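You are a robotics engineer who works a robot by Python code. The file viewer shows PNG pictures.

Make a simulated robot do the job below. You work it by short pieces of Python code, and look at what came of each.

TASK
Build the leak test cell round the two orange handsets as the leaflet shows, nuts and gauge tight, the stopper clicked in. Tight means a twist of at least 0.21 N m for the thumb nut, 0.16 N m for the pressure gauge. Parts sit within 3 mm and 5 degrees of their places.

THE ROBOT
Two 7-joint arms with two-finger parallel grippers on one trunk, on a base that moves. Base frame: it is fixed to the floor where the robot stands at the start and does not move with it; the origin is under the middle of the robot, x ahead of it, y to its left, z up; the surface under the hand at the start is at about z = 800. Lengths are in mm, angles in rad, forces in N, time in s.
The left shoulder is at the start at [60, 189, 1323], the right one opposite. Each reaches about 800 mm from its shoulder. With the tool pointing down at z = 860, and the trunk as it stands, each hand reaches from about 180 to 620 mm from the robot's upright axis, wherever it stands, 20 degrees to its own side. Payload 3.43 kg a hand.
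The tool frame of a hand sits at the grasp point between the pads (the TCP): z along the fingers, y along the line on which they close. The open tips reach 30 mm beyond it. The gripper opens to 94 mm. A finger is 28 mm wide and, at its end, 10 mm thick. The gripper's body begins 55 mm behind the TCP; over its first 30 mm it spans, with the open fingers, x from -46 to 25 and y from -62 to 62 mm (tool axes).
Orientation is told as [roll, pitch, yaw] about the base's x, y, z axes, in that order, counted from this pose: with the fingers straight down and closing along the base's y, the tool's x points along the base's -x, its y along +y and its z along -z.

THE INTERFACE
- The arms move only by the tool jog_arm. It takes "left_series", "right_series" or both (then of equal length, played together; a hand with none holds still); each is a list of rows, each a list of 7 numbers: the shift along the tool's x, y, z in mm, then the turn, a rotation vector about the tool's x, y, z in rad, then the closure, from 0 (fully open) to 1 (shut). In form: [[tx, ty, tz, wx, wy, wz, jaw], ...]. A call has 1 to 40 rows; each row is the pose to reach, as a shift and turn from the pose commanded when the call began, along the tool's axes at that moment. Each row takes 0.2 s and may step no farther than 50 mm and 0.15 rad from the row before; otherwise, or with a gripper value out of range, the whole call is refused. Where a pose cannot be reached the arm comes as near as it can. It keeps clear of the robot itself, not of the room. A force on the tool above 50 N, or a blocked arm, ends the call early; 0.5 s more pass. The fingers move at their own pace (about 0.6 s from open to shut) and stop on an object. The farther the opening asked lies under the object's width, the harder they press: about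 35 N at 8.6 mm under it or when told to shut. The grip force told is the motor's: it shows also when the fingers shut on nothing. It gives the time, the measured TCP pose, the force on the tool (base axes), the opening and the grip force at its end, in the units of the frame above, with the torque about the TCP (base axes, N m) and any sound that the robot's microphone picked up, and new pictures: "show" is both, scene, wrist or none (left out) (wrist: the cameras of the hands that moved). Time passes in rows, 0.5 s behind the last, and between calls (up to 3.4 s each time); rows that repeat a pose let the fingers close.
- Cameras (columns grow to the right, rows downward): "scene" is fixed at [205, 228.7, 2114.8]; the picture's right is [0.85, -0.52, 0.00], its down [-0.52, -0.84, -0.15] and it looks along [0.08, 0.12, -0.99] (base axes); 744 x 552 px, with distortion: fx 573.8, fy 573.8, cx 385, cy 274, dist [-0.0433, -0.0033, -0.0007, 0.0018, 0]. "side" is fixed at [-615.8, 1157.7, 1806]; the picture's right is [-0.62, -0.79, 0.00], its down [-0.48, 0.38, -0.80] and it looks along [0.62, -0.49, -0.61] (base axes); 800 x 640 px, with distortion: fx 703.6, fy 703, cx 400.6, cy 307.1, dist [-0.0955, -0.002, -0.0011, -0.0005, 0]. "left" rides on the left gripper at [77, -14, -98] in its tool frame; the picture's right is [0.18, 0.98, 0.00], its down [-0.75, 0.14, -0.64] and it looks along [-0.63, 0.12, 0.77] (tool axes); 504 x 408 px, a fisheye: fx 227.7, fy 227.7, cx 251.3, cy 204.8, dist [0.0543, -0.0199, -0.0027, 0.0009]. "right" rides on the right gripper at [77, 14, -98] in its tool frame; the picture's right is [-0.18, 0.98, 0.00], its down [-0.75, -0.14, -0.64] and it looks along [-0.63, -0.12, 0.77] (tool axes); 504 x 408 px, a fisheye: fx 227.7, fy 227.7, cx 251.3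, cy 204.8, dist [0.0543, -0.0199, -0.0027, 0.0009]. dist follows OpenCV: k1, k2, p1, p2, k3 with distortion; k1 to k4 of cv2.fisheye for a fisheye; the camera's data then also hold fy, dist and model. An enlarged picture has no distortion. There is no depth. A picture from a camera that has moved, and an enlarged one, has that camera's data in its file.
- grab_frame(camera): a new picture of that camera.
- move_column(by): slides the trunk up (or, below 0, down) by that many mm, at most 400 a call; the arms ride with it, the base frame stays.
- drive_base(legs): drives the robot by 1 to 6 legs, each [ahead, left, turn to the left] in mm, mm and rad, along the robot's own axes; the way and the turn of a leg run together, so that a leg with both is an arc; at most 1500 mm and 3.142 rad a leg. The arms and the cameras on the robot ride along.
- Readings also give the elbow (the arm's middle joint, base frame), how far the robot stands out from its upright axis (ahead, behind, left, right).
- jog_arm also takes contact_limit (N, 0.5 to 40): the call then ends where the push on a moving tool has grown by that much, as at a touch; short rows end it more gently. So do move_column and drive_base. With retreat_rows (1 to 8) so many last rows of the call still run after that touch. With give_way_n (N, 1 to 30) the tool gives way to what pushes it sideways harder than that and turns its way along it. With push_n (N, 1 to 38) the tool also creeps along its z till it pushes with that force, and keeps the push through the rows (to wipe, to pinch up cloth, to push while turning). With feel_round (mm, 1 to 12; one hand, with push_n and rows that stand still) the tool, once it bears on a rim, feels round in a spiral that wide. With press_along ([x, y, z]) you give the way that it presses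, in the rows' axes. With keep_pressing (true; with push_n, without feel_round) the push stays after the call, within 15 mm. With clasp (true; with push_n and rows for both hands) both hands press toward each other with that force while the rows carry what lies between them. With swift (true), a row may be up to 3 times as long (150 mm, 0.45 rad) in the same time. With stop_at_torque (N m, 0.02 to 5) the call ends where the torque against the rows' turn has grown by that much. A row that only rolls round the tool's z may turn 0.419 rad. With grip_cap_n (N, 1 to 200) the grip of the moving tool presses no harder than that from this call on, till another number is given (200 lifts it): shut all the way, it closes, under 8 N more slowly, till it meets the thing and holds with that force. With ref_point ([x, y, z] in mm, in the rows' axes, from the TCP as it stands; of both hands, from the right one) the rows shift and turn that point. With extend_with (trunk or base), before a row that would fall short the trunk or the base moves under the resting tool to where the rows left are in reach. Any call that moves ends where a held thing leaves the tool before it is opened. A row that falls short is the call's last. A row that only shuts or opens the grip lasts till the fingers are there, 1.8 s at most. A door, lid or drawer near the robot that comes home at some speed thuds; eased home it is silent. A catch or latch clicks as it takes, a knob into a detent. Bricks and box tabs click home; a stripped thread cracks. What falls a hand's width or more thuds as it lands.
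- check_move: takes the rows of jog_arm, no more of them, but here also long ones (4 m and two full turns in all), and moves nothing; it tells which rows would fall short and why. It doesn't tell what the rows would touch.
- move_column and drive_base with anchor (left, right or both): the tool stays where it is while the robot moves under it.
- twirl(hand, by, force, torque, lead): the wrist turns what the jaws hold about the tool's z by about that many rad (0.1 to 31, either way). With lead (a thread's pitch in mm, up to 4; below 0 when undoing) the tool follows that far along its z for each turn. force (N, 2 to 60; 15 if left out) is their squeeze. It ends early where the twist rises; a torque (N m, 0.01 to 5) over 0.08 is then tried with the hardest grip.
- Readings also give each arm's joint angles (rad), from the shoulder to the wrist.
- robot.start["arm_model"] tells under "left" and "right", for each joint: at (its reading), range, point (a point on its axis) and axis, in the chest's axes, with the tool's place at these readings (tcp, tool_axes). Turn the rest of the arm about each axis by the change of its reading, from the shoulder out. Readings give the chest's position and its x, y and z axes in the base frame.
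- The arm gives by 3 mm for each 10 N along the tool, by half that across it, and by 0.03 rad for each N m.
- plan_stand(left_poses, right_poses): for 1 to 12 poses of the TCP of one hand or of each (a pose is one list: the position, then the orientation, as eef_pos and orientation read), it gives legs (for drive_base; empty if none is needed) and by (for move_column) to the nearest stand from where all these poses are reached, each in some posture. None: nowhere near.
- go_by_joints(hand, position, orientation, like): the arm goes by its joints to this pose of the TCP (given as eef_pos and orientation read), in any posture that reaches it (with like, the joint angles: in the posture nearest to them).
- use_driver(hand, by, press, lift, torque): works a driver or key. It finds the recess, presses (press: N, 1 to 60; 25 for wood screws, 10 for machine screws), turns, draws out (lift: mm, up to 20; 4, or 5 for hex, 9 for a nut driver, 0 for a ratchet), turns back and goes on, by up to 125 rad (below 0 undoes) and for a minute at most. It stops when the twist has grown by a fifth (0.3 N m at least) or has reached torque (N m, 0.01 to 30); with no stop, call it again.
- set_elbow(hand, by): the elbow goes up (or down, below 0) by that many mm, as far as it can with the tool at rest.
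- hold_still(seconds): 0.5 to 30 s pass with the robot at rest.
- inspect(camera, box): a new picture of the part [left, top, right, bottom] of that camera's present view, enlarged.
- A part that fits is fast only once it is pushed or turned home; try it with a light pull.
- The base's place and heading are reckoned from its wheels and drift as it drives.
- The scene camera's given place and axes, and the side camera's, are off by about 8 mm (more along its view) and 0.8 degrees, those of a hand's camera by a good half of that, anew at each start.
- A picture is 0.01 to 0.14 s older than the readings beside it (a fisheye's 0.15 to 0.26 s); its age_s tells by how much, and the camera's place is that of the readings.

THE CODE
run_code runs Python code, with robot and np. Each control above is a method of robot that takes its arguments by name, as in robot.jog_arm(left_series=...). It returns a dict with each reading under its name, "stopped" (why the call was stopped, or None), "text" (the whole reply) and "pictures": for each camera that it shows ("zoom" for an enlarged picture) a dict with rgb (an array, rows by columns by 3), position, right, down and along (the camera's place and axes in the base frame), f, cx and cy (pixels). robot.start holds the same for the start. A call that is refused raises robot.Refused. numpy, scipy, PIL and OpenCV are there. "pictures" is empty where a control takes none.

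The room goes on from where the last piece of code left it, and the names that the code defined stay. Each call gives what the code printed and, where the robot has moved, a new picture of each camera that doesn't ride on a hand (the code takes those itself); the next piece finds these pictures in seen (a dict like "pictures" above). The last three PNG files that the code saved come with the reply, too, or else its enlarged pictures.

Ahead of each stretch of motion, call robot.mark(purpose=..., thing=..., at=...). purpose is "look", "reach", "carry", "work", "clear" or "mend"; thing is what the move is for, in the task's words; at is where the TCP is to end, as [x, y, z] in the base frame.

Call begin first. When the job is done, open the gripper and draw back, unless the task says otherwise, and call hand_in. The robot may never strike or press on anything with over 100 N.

Request:
begin()

```text
The code runs in /workdir/runs/start0.
clock: 0.0
left_eef_pos: [280.4, 380.3, 1234.5]
left_orientation: [-0.001, 0.0, 0.001]
left_wrist_force: [-0.7, -0.3, -0.2]
left_ft_torque: [0.0, -0.02, -0.03]
left_grip_width: 94.2
left_grasp_force: 0.1
left_joint angles: [0.717, 0.019, 0.309, 2.094, 0.0, 0.719, -0.717]
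left_elbow: [125.6, 247.8, 1623.1]
right_eef_pos: [285.6, 7.7, 1238.7]
right_orientation: [0.0, 0.001, 0.0]
right_wrist_force: [0.3, 0.1, -0.9]
right_ft_torque: [-0.01, -0.01, 0.01]
right_grip_width: 94.3
right_grasp_force: 0.0
right_joint angles: [-0.712, 0.044, 0.284, 2.077, 0.0, 0.737, 0.712]
right_elbow: [129.7, -128.9, 1619.9]
trunk travel left (down, up): [-895.0, 95.0]
robot x, y, heading: [-2.8, 1.8, 0.001]
stands out: [341.0, 230.0, 444.0, 280.0]
chest position: [0.3, 2.0, 1322.3]
chest axes: [[1.0, 0.0, -0.0006], [0.0, 1.0, -0.0009], [0.0006, 0.0009, 1.0]]
at 0 s; pictures: scene, side
```

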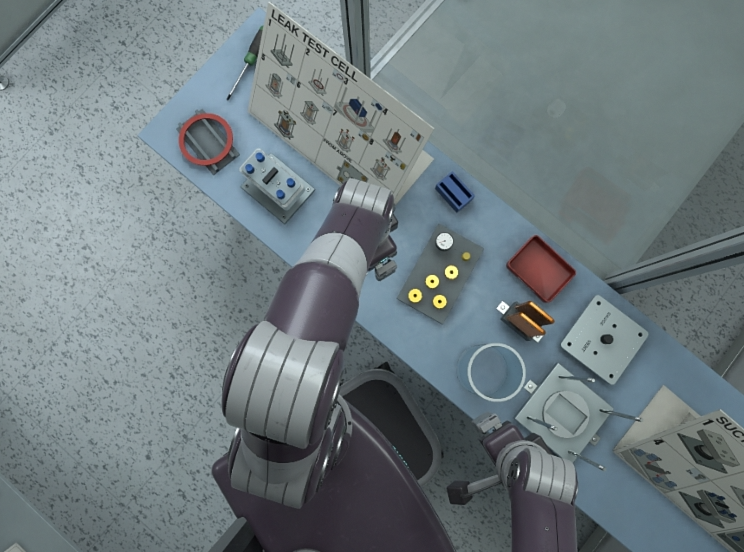

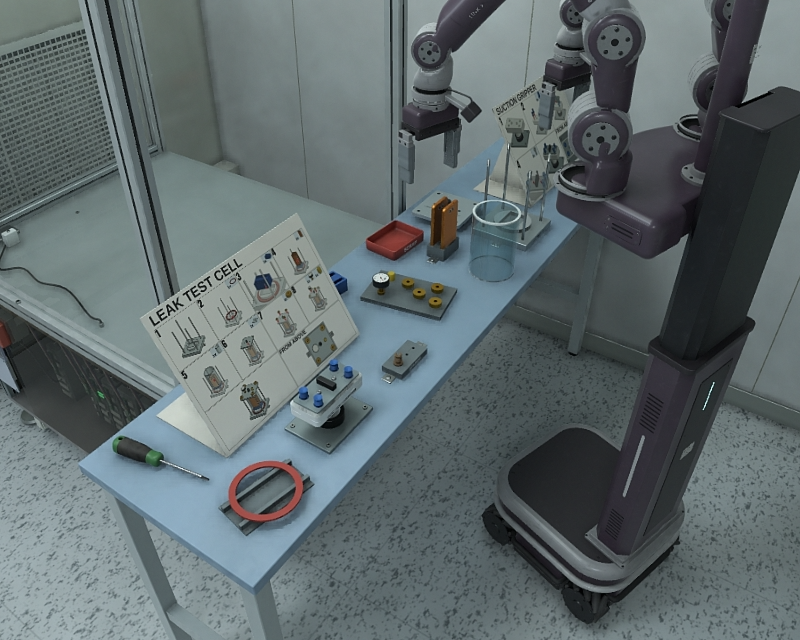

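```python
from PIL import Image
import cv2, json
print(robot.start.keys())
def save(p,name,scale=1):
    im=Image.fromarray(p['rgb'] if isinstance(p,dict) else p)
    if scale!=1: im=im.resize((int(im.width*scale),int(im.height*scale)),Image.LANCZOS)
    im.save(name)
r=robot.inspect(camera='scene',box=[240,0,440,200]); print(r['text']); z=r['pictures']['zoom']; print({k:v for k,v in z.items() if k!='rgb'}, z['rgb'].shape); save(z,'a.png')
r=robot.inspect(camera='side',box=[130,205,370,455]); save(r['pictures']['zoom'],'b.png')
print(robot.start['arm_model'])
```

```text
dict_keys(['stopped', 'text', 'clock', 'left_eef_pos', 'left_orientation', 'left_wrist_force', 'left_ft_torque', 'left_grip_width', 'left_grasp_force', 'left_joint angles', 'left_elbow', 'right_eef_pos', 'right_orientation', 'right_wrist_force', 'right_ft_torque', 'right_grip_width', 'right_grasp_force', 'right_joint angles', 'right_elbow', 'trunk travel left (down, up)', 'robot x, y, heading', 'stands out', 'chest position', 'chest axes', 'pictures', 'arm_model'])
2.71 times; it has an f, cx and cy of its own
{'position': array([ 205. ,  228.7, 2114.8]), 'right': array([ 0.8526, -0.5225,  0.    ]), 'down': array([-0.5169, -0.8435, -0.1461]), 'along': array([ 0.0763,  0.1246, -0.9893]), 'f': 1554.2, 'cx': 496.5, 'cy': 751.9, 'age_s': 0.029} (552, 744, 3)
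{'left': {'at': [0.71768, 0.01902, 0.30823, 2.09492, -0.00035, 0.71908, -0.7175], 'range': [[-2.25147, 2.25147], [-0.31416, 2.70526], [-0.45379, 1.65806], [0.03491, 2.56563], [-2.86234, 2.86234], [-2.00713, 0.95993], [-3.00197, 3.00197]], 'point': [[59.3, 187.7, -99.4], [59.2, 187.6, 0.6], [61.4, 189.4, 159.3], [124.5, 244.5, 298.6], [187.2, 299.2, 256.4], [278.5, 379.0, 118.2], [278.6, 379.1, 48.2]], 'axis': [[-0.0006, -0.0009, 1.0], [-0.6577, 0.7533, 0.0003], [-0.6577, 0.7533, 0.0003], [-0.6577, 0.7533, 0.0003], [-0.4968, -0.434, 0.7516], [-0.6575, 0.7535, 0.0006], [-0.0006, -0.0012, 1.0]], 'slides': [False, False, False, False, False, False, False], 'tcp': [278.7, 379.3, -86.8], 'tool_axes': [[-1.0, 0.0, -0.0006], [0.0, 1.0, 0.0012], [0.0006, 0.0012, -1.0]]}, 'right': {'at': [-0.71244, 0.04294, 0.28379, 2.07764, 0.0, 0.73723, 0.71227], 'range': [[-2.25147, 2.25147], [-0.31416, 2.70526], [-0.45379, 1.65806], [0.03491, 2.56563], [-2.86234, 2.86234], [-2.00713, 0.95993], [-3.00197, 3.00197]], 'point': [[59.3, -190.0, -99.7], [59.2, -190.1, 0.3], [64.3, -185.8, 158.9], [127.6, -131.1, 298.2], [191.1, -76.3, 257.5], [284.7, 4.7, 121.5], [284.8, 4.8, 51.5]], 'axis': [[0.0006, 0.0009, -1.0], [-0.6537, 0.7567, 0.0003], [-0.6537, 0.7567, 0.0003], [-0.6537, 0.7567, 0.0003], [0.5091, 0.4401, -0.7397], [-0.6537, 0.7567, 0.0003], [0.0006, 0.0009, -1.0]], 'slides': [False, False, False, False, False, False, False], 'tcp': [284.9, 4.9, -83.5], 'tool_axes': [[-1.0, -0.0002, -0.0006], [-0.0002, 1.0, 0.0009], [0.0006, 0.0009, -1.0]]}}
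at 0 s; pictures: a.png, b.png
```

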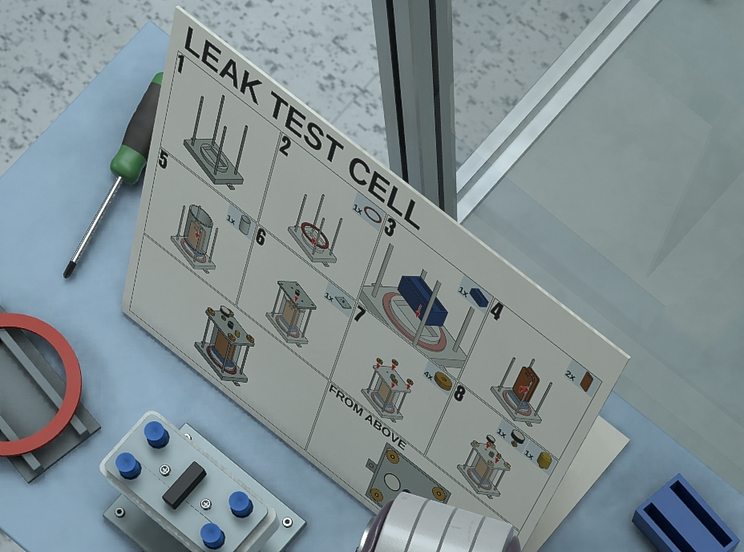

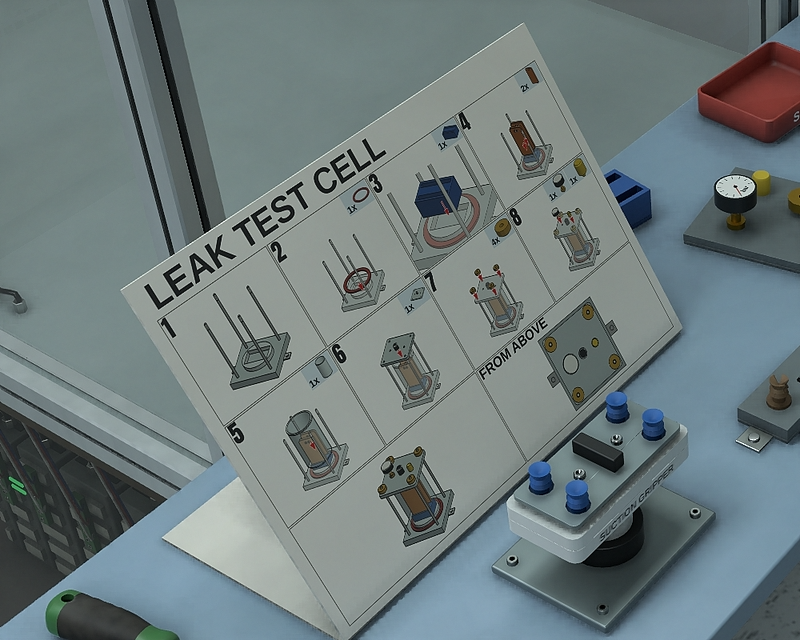

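```python
def zoom(cam,cx,cy,w=None,name=None):
    W,H={'scene':(744,552),'side':(800,640),'left':(504,408),'right':(504,408)}[cam]
    if w is None: w=W/6
    h=w*H/W
    r=robot.inspect(camera=cam,box=[int(round(cx-w/2)),int(round(cy-h/2)),int(round(cx+w/2)),int(round(cy+h/2))])
    z=r['pictures']['zoom']
    if name: save(z,name)
    return z
z1=zoom('side',210,350,name='a.png');z2=zoom('side',285,285,name='b.png');z3=zoom('side',295,365,name='c.png')
```

```text
at 0 s; pictures: a.png, b.png, c.png
```

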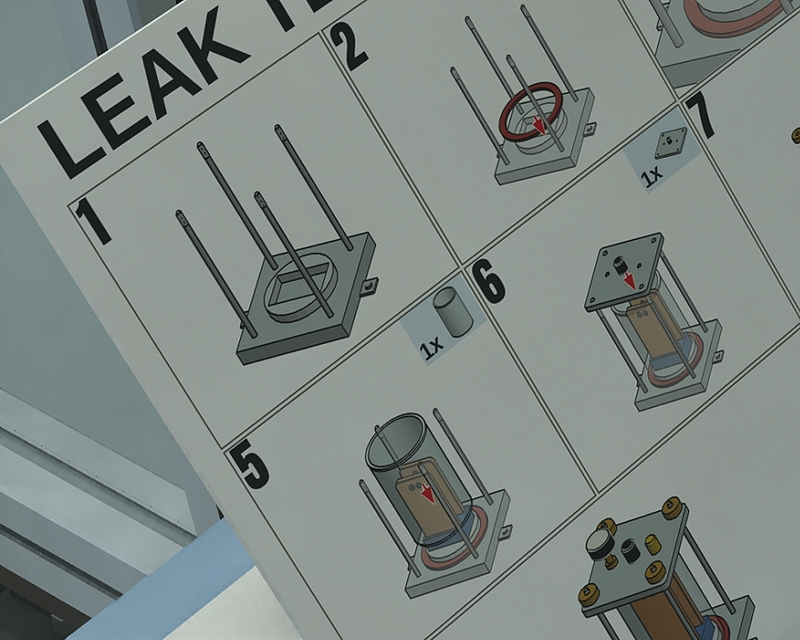

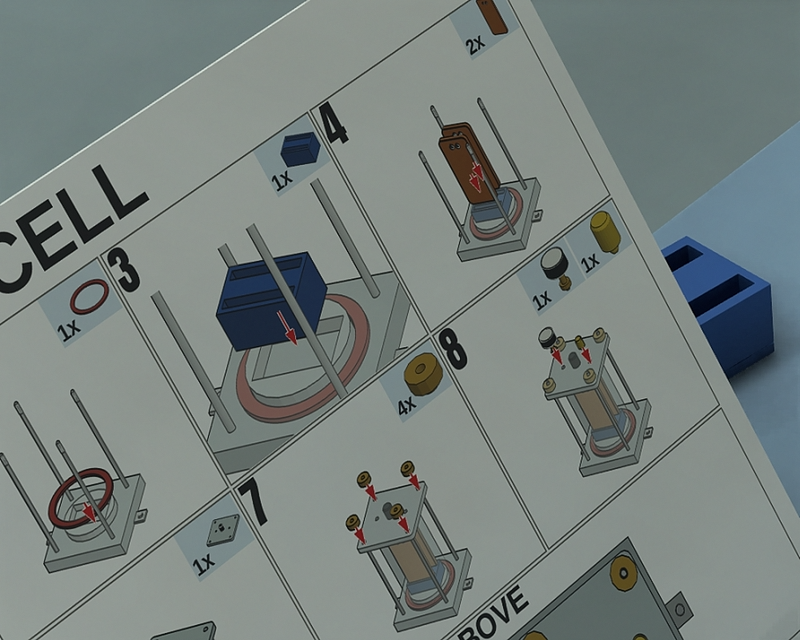

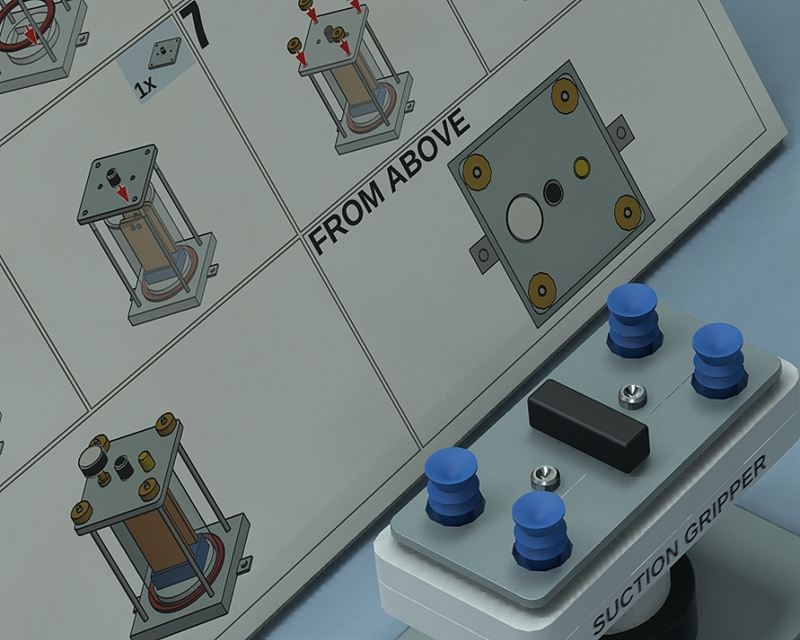

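```python
s1=zoom('scene',565,415,w=170,name='a.png');s2=zoom('scene',570,325,w=170,name='b.png');s3=zoom('scene',445,270,w=150,name='c.png')
```

```text
at 0 s; pictures: a.png, b.png, c.png
```

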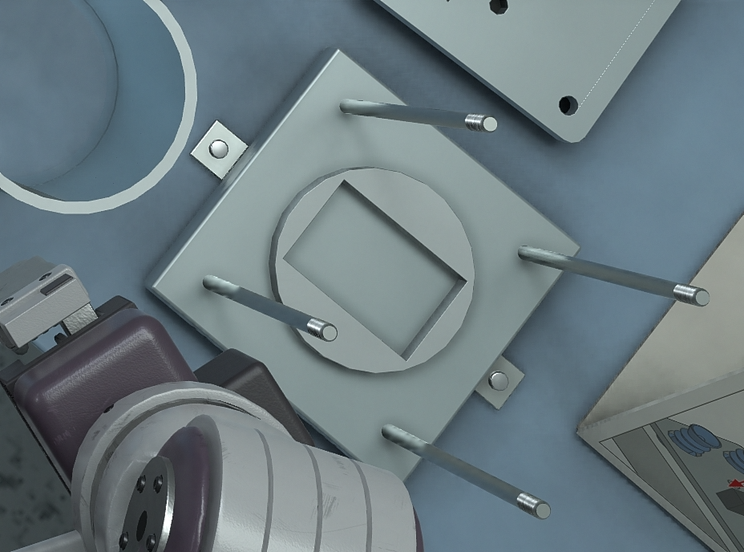

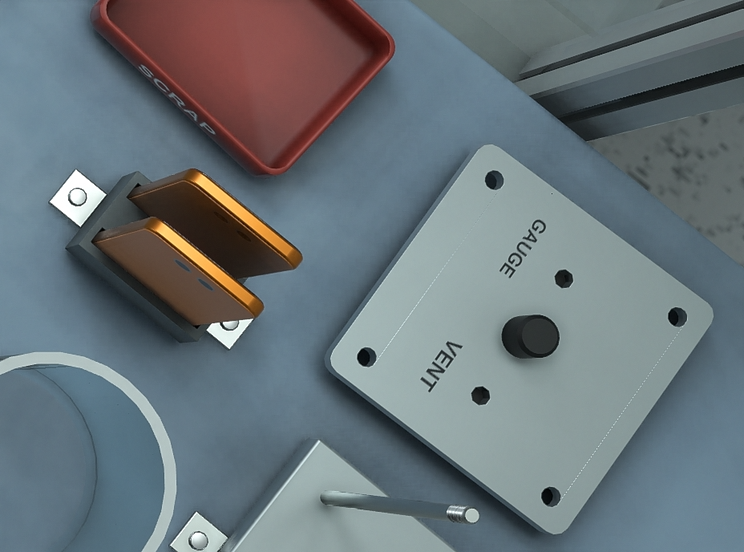

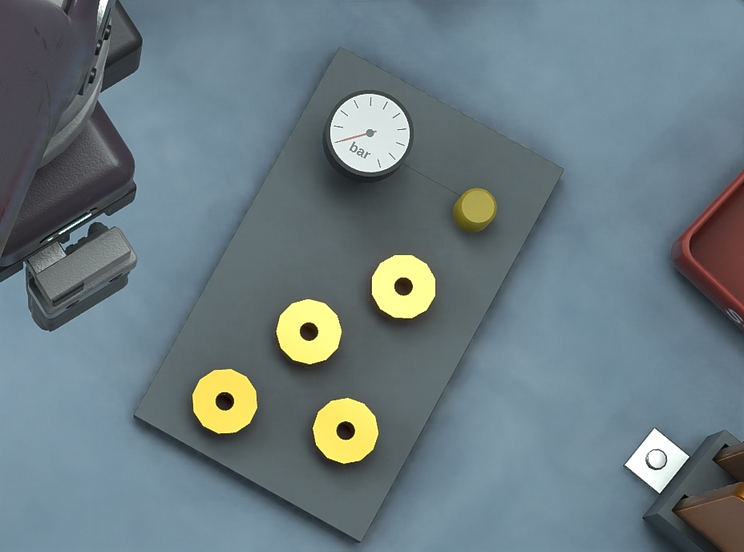

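```python
d1=zoom('side',505,210,w=190,name='a.png');d2=zoom('side',410,285,name='b.png');d3=zoom('side',268,490,name='c.png')
```

```text
at 0 s; pictures: a.png, b.png, c.png
```

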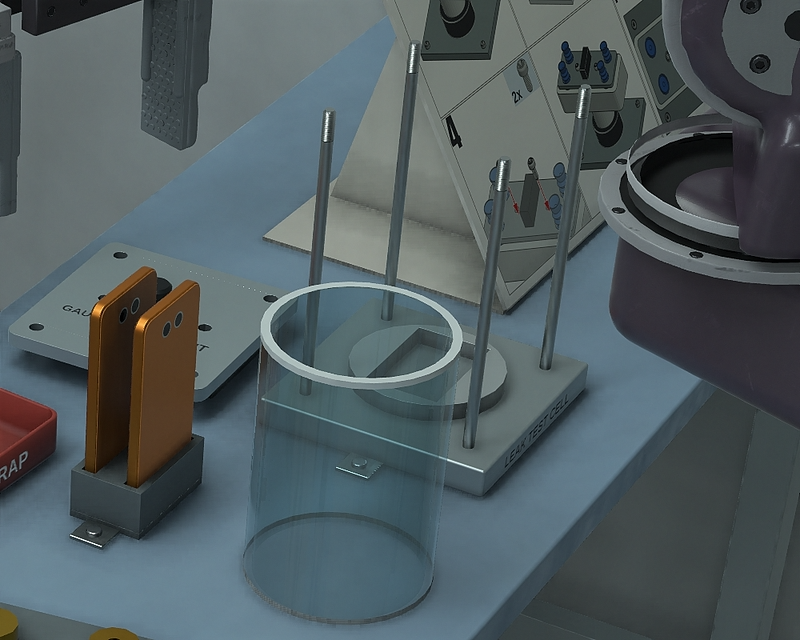

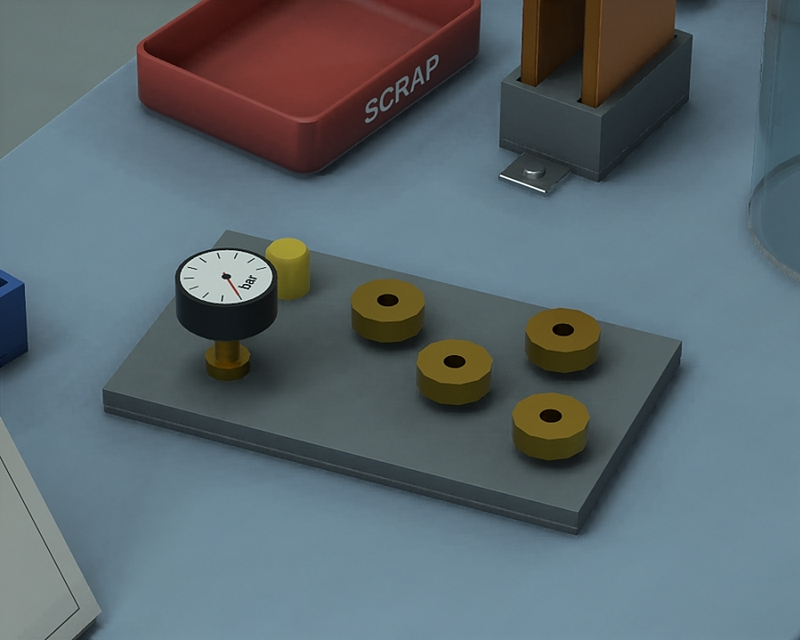

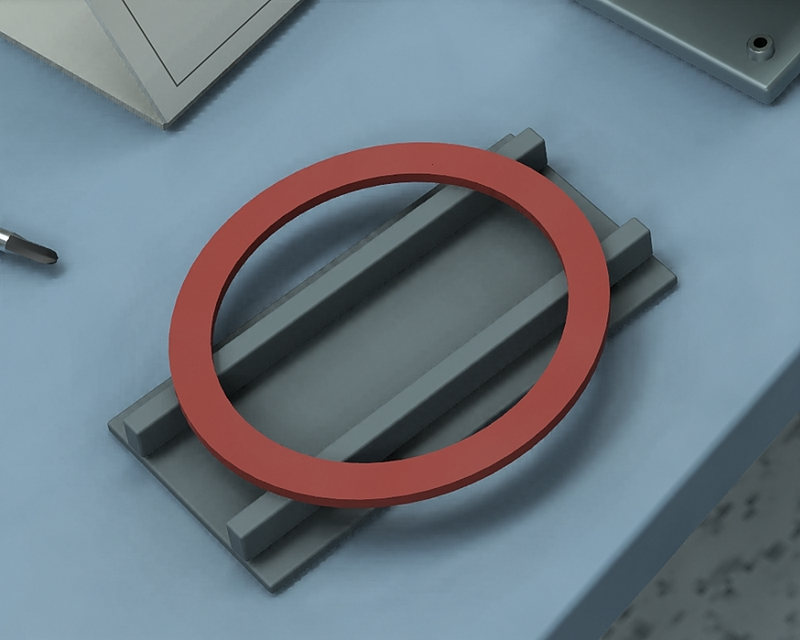

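```python
L0=robot.grab_frame(camera='left')['pictures']['left']; R0=robot.grab_frame(camera='right')['pictures']['right']
print({k:v for k,v in L0.items() if k!='rgb'});print({k:v for k,v in R0.items() if k!='rgb'})
print({k:v for k,v in robot.start['pictures']['scene'].items() if k!='rgb'})
save(L0,'a.png',2);save(R0,'b.png',2)
s4=zoom('scene',455,192,name='c.png')
```

```text
{'position': array([ 202.3,  368.1, 1333.2]), 'right': array([-1.837e-01,  9.830e-01,  5.000e-04]), 'down': array([0.7545, 0.1407, 0.6411]), 'along': array([ 0.6301,  0.1182, -0.7674]), 'f': 227.7, 'cx': 251.3, 'cy': 204.8, 'fy': 227.7, 'dist': array([ 0.0543, -0.0199, -0.0027,  0.0009]), 'model': 'fisheye', 'age_s': 0.199}
{'position': array([ 208.4,   22.8, 1337.2]), 'right': array([ 1.849e-01,  9.827e-01, -1.000e-04]), 'down': array([ 0.7545, -0.1418,  0.6408]), 'along': array([ 0.6297, -0.1186, -0.7677]), 'f': 227.7, 'cx': 251.3, 'cy': 204.8, 'fy': 227.7, 'dist': array([ 0.0543, -0.0199, -0.0027,  0.0009]), 'model': 'fisheye', 'age_s': 0.2}
{'position': array([ 205. ,  228.7, 2114.8]), 'right': array([ 0.8526, -0.5225,  0.    ]), 'down': array([-0.5169, -0.8435, -0.1461]), 'along': array([ 0.0763,  0.1246, -0.9893]), 'f': 573.8, 'cx': 385.0, 'cy': 274.0, 'fy': 573.8, 'dist': array([-0.0433, -0.0033, -0.0007,  0.0018,  0.    ]), 'model': 'radial', 'age_s': 0.029}
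at 0 s; pictures: a.png, b.png, c.png
```

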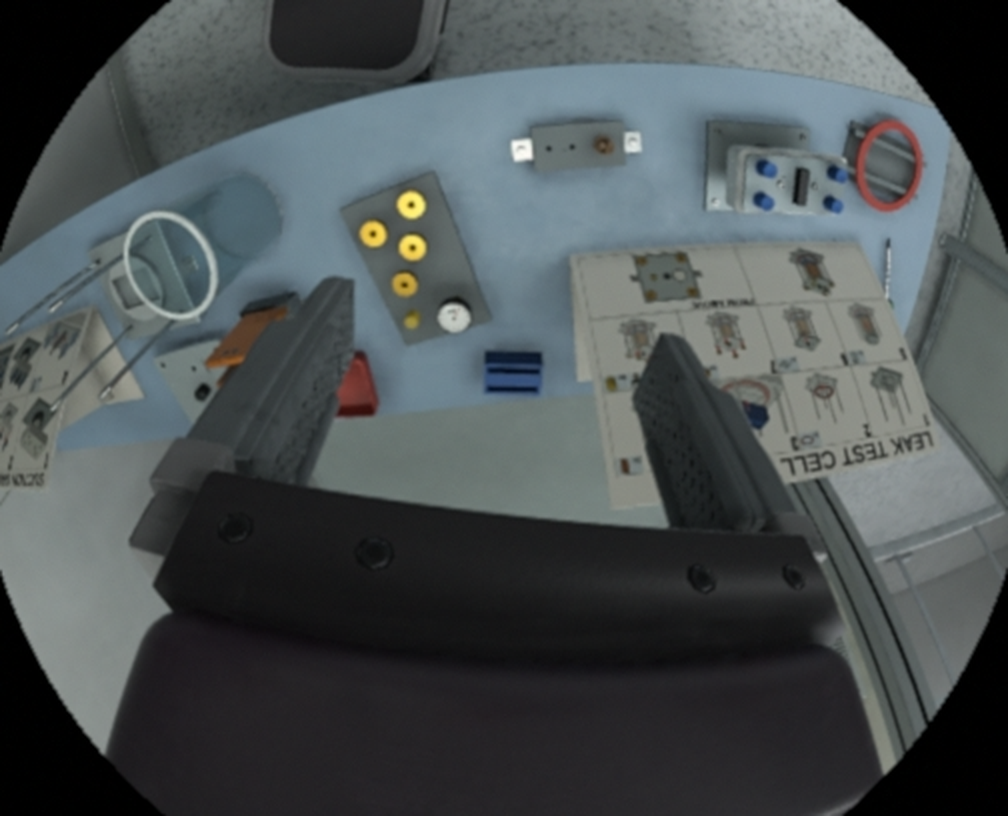

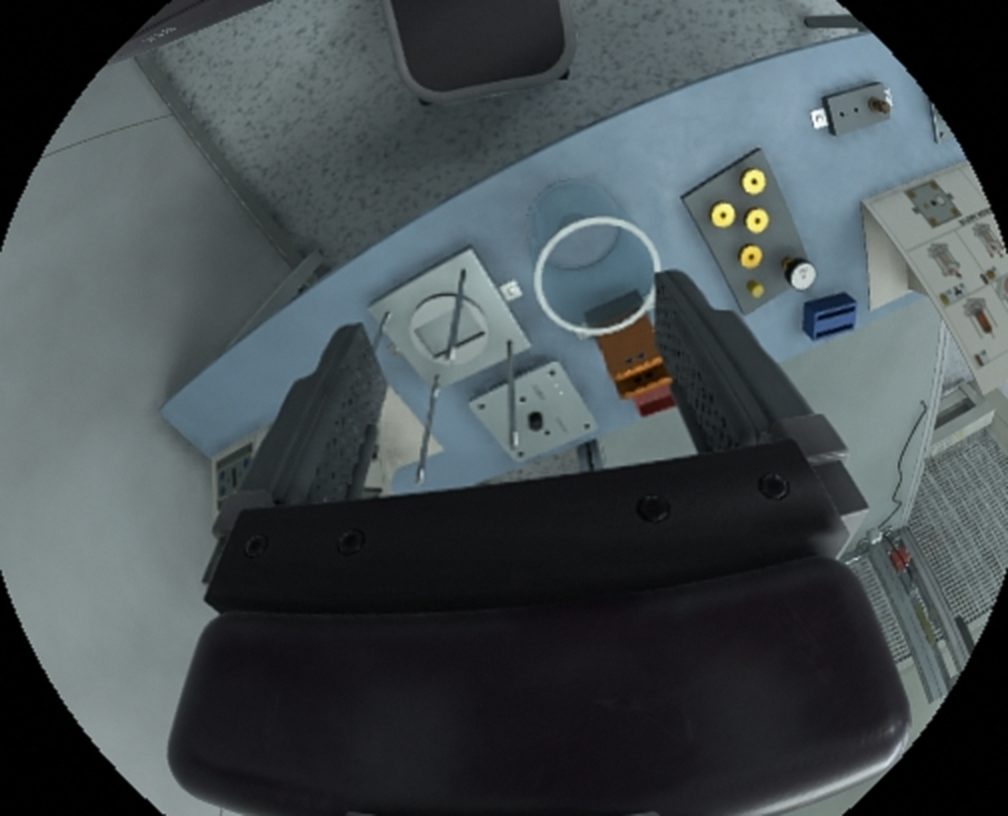

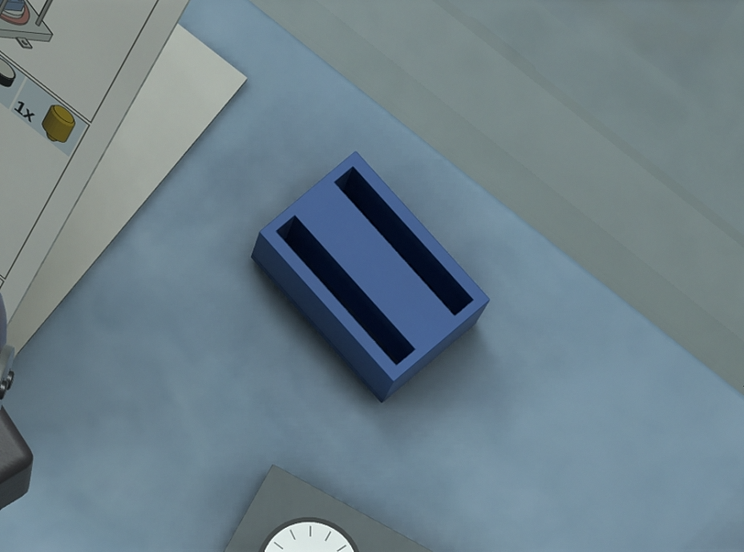

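```python
from scipy.spatial.transform import Rotation as Rot
from scipy.optimize import least_squares
np.set_printoptions(precision=2,suppress=True,linewidth=160)
def camR(c):
    M=np.stack([c['right'],c['down'],c['along']],1).astype(float)
    U,_,Vt=np.linalg.svd(M); return U@Vt
def norm_pt(c,u,v):
    K=np.array([[c['f'],0,c['cx']],[0,c.get('fy',c['f']),c['cy']],[0,0,1.]])
    p=np.array([[[u,v]]],float)
    if c.get('model')=='fisheye': q=cv2.fisheye.undistortPoints(p,K,np.array(c['dist']))
    elif 'dist' in c: q=cv2.undistortPoints(p,K,np.array(c['dist']))
    else: q=(p-[c['cx'],c['cy']])/c['f']
    d=np.array([q[0,0,0],q[0,0,1],1.]); return d/np.linalg.norm(d)
def ray(c,u,v):
    return np.array(c['position'],float), camR(c)@norm_pt(c,u,v)
def onz(c,u,v,z):
    o,d=ray(c,u,v); return o+d*(z-o[2])/d[2]
def tri(*obs):
    A=np.zeros((3,3));b=np.zeros(3);rs=[ray(*o) for o in obs]
    for o,d in rs:
        P=np.eye(3)-np.outer(d,d);A+=P;b+=P@o
    X=np.linalg.solve(A,b)
    return X,[round(float(np.linalg.norm(np.cross(X-o,d))),1) for o,d in rs]
def proj(c,X):
    X=np.atleast_2d(np.array(X,float)); Y=(X-c['position'])@camR(c)
    K=np.array([[c['f'],0,c['cx']],[0,c.get('fy',c['f']),c['cy']],[0,0,1.]])
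    if c.get('model')=='fisheye': return cv2.fisheye.projectPoints(Y[:,None,:],np.zeros(3),np.zeros(3),K,np.array(c['dist']))[0][:,0]
    return cv2.projectPoints(Y,np.zeros(3),np.zeros(3),K,np.array(c.get('dist',np.zeros(5))))[0][:,0]
for n,a,b in [('At',(489,124),(329,112)),('Bt',(702,297),(415,43)),('Ct',(329,332),(504,161)),('Dt',(543,511),(585,88)),
 ('Ab',(346,105),(307,392)),('Bb',(524,252),(388,318)),('Cb',(209,283),(470,447)),('Db',(388,431),(546,367))]:
    print(n,*tri((s1,*a),(d1,*b)))
for n,a,b in [('n1',(403,286),(388,300)),('n2',(309,331),(454,361)),('n3',(345,430),(563,329)),('n4',(224,401),(550,415)),('g',(370,132),(226,276)),('st',(478,206),(287,249)),('tr',(135,414),(579,514))]:
    print(n,*tri((s3,*a),(d2,*b)))
print(tri((s2,494,180),(d1,36,327)),tri((s2,677,316),(d1,119,255)),tri((s2,550,496),(d1,270,298)))
r1=zoom('right',225,180,w=160,name='a.png');print({k:v for k,v in r1.items() if k!='rgb'},r1['rgb'].shape)
s5=zoom('scene',208,140,name='b.png')
d4=zoom('side',440,100,w=220,name='c.png')
```

```text
At [ 510.03   -7.91 1043.48] [1.7, 1.7]
Bt [ 545.04 -114.62 1045.5 ] [2.3, 2.3]
Ct [ 402.98  -44.71 1041.66] [2.0, 2.0]
Dt [ 438.15 -152.03 1043.45] [2.3, 2.3]
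Ab [507.42  -4.84 852.84] [2.7, 2.7]
Bb [ 542.57 -111.73  853.46] [2.8, 2.8]
Cb [400.4  -42.34 849.45] [2.4, 2.4]
Db [ 435.93 -148.45  851.68] [2.8, 2.8]
n1 [428.74 312.79 856.85] [1.4, 1.4]
n2 [381.84 317.74 856.27] [1.2, 1.2]
n3 [371.66 271.39 856.54] [1.3, 1.3]
n4 [332.61 311.01 856.06] [1.0, 1.0]
g [448.32 376.93 885.38] [1.4, 1.4]
st [476.61 325.71 860.74] [1.3, 1.3]
tr [296.31 327.85 839.18] [1.6, 1.6]
(array([668.14,  84.18, 859.58]), [1.3, 1.3]) (array([706.98, -20.56, 861.23]), [1.4, 1.4]) (array([601.32, -61.11, 860.2 ]), [1.8, 1.8])
{'position': array([ 208.4,   22.8, 1337.2]), 'right': array([ 0.18,  0.98, -0.  ]), 'down': array([ 0.75, -0.14,  0.64]), 'along': array([ 0.63, -0.12, -0.77]), 'f': 650.8, 'cx': 340.5, 'cy': 333.9, 'age_s': 0.2} (504, 504, 3)
at 0 s; pictures: a.png, b.png, c.png
```

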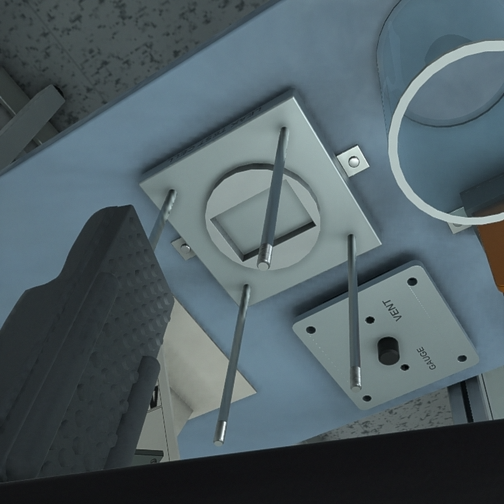

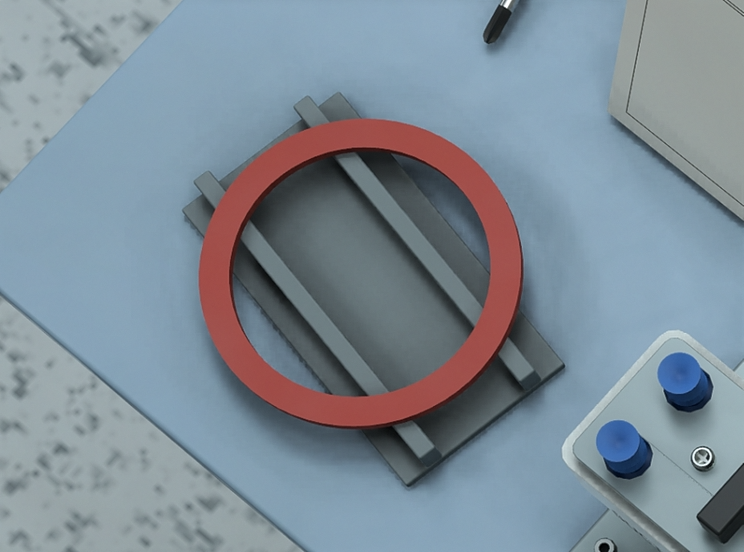

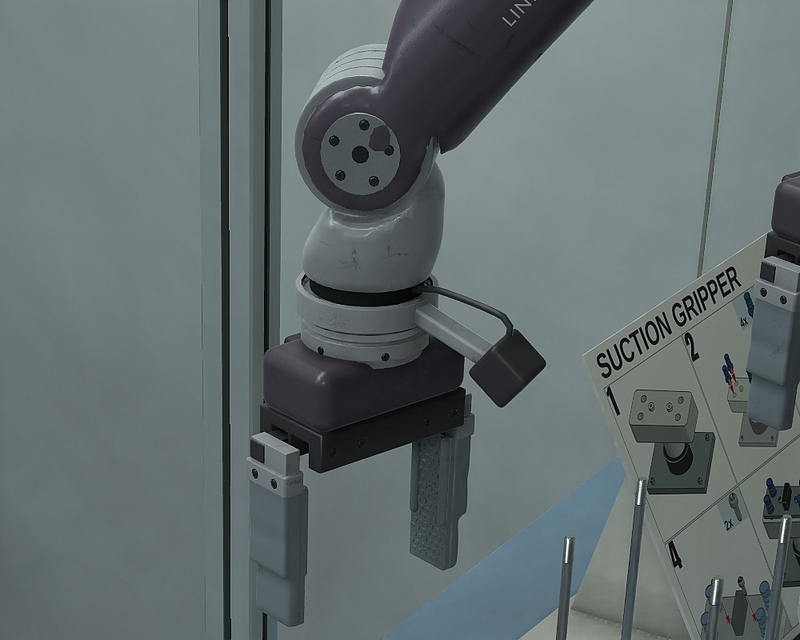

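```python
import time
t=time.time()
def zoomh(cam,cx,cy,w=84,name=None):
    r=robot.inspect(camera=cam,box=[int(round(cx-w/2)),int(round(cy-w/2)),int(round(cx+w/2)),int(round(cy+w/2))])
    z=r['pictures']['zoom']
    if name: save(z,name,2)
    return z
lf1=zoomh('left',160,170,100,'a.png'); lf2=zoomh('left',345,200,100,'b.png')
print(time.time()-t)
for z in (lf1,lf2): print({k:v for k,v in z.items() if k!='rgb'},z['rgb'].shape)
d5=zoom('side',440,135,name='c.png')
print(robot.inspect(camera='left',box=[0,100,84,184])['pictures']['zoom']['f'])
print(robot.grab_frame(camera='left').keys())
```

```text
2.6084704399108887
{'position': array([ 202.3,  368.1, 1333.2]), 'right': array([-0.18,  0.98,  0.  ]), 'down': array([0.75, 0.14, 0.64]), 'along': array([ 0.63,  0.12, -0.77]), 'f': 915.5, 'cx': 671.8, 'cy': 419.1, 'age_s': 0.199} (504, 504, 3)
{'position': array([ 202.3,  368.1, 1333.2]), 'right': array([-0.18,  0.98,  0.  ]), 'down': array([0.75, 0.14, 0.64]), 'along': array([ 0.63,  0.12, -0.77]), 'f': 943.0, 'cx': -183.1, 'cy': 275.5, 'age_s': 0.199} (504, 504, 3)
247.6
dict_keys(['stopped', 'text', 'taken', 'pictures'])
at 0 s; pictures: a.png, b.png, c.png
```

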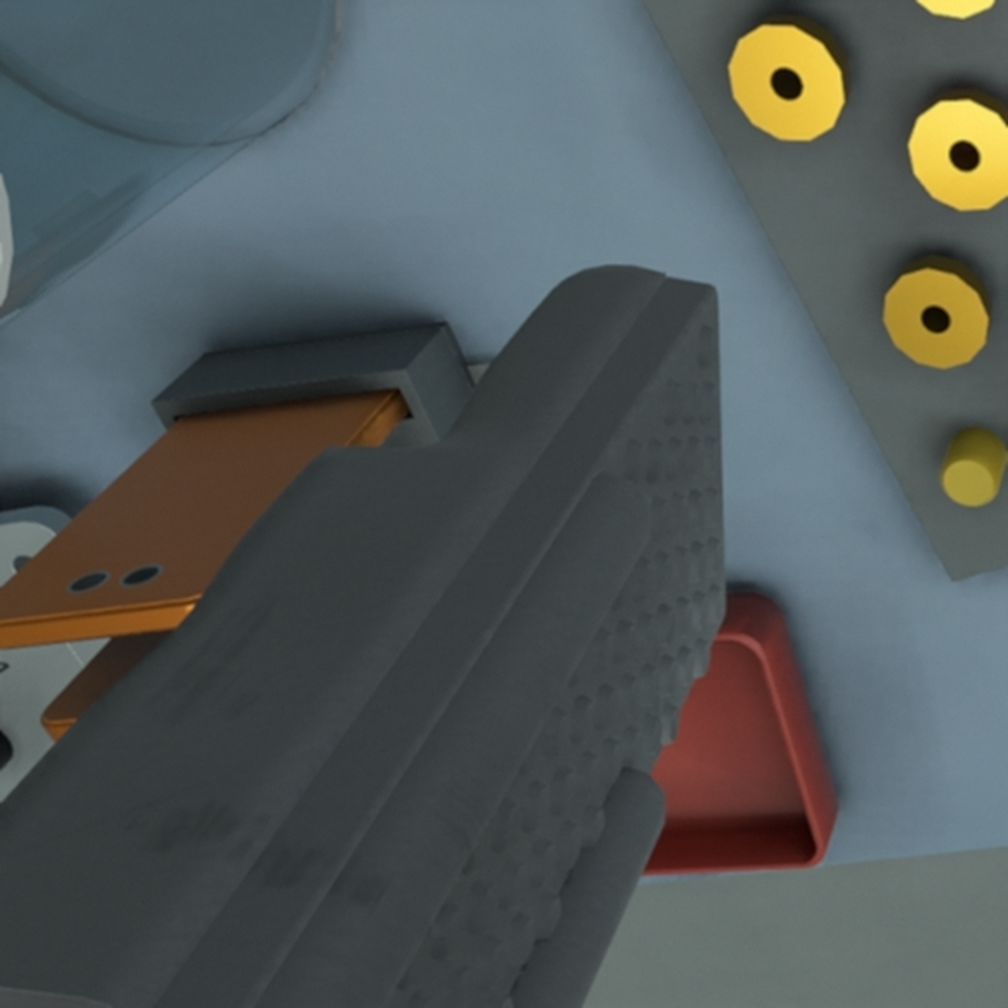

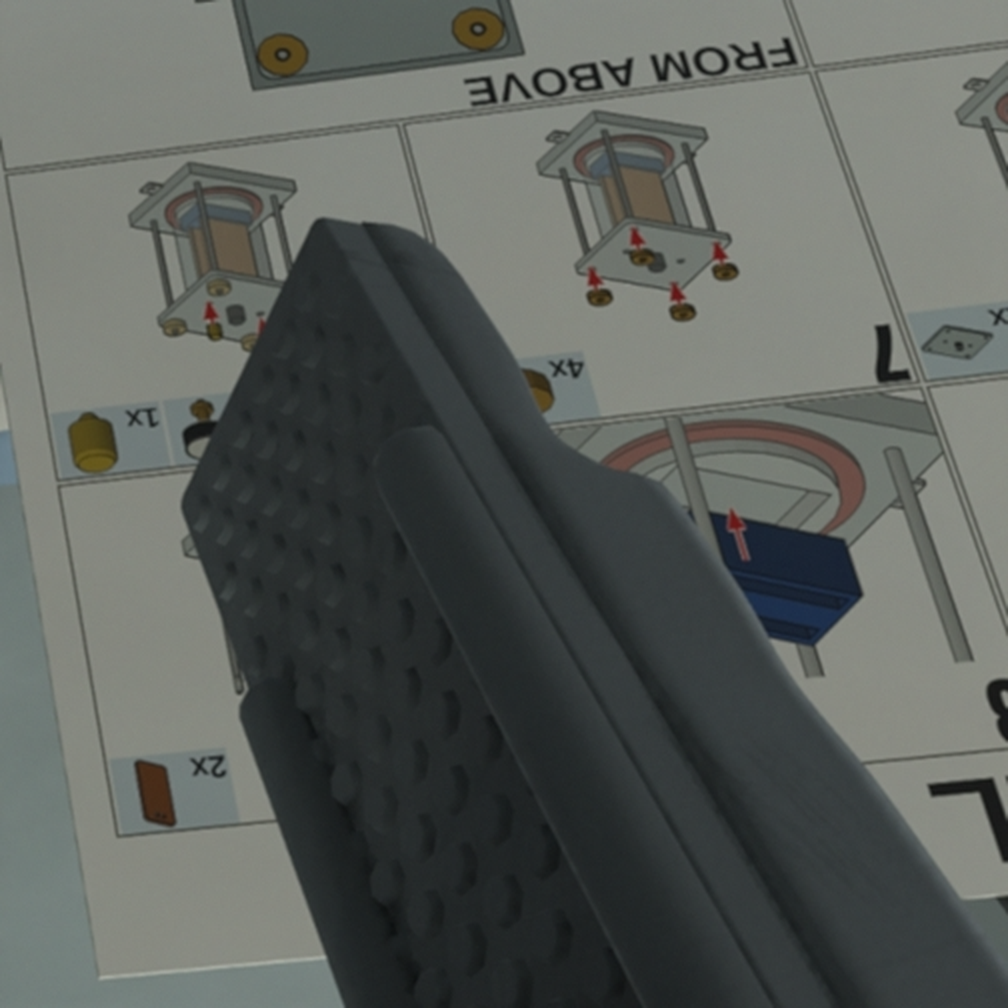

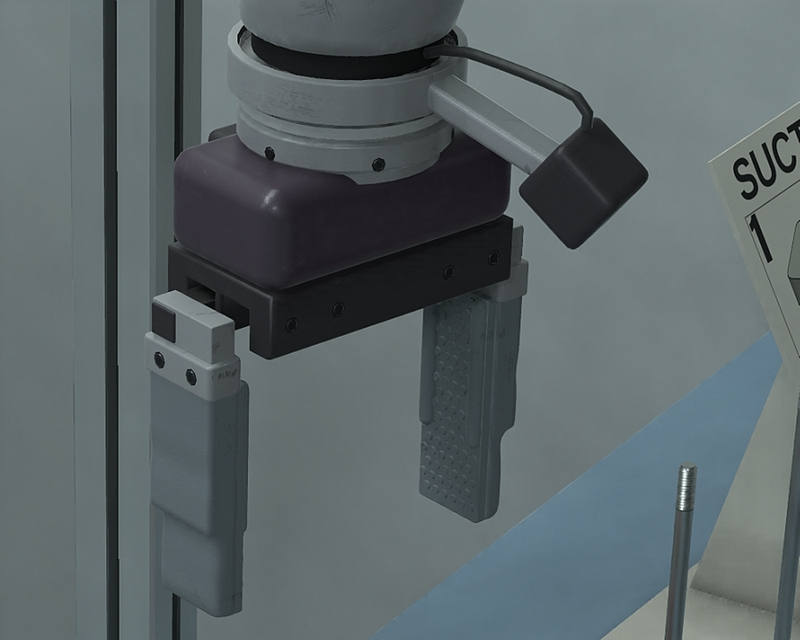

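```python
PICS={}; SHOTS={}; OBS=[]
state=dict(robot.start); STAND=0; SHOT=0
def Rtool(rpy): return Rot.from_euler('xyz',rpy).as_matrix()@np.diag([-1.,1,-1])
def reg(name,p,cam):
    p=dict(p); p['cam']=cam; p['shot']=SHOT; p['stand']=STAND; p['name']=name
    if cam in('left','right'):
        p['tp']=np.array(state[cam+'_eef_pos'],float); p['tR']=Rtool(state[cam+'_orientation']); p['gw']=state[cam+'_grip_width']
    PICS[name]=p; return p
for n,c in dict(s1='scene',s2='scene',s3='scene',s4='scene',s5='scene',d1='side',d2='side',d3='side',d4='side',d5='side',z3='side',L0='left',R0='right',r1='right',lf1='left',lf2='left').items():
    reg(n,globals()[n],c)
def mont(names,fn,cols=2,scale=1):
    ims=[(PICS[n]['rgb'] if isinstance(n,str) else n) for n in names]
    h=max(i.shape[0] for i in ims);w=max(i.shape[1] for i in ims);rows=-(-len(ims)//cols)
    M=np.zeros((rows*h,cols*w,3),np.uint8)
    for k,i in enumerate(ims): M[k//cols*h:k//cols*h+i.shape[0],k%cols*w:k%cols*w+i.shape[1]]=i
    save(M,fn,scale)
reg('l0a',zoomh('left',208,130,84),'left');reg('l0b',zoomh('left',250,175,84),'left');reg('l0c',zoomh('left',288,73,76),'left');reg('l0d',zoomh('left',444,83,50),'left')
reg('r0a',zoomh('right',225,160,84),'right');reg('r0b',zoomh('right',252,205,100),'right');reg('r0c',zoomh('right',385,122,84),'right');reg('r0d',zoomh('right',298,135,96),'right')
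mont(['l0a','l0b','l0c','l0d'],'a.png');mont(['r0a','r0b','r0c','r0d'],'b.png')
reg('d6',zoom('side',380,375,name='c.png'),'side');
```

```text
at 0 s; pictures: a.png, b.png, c.png
```

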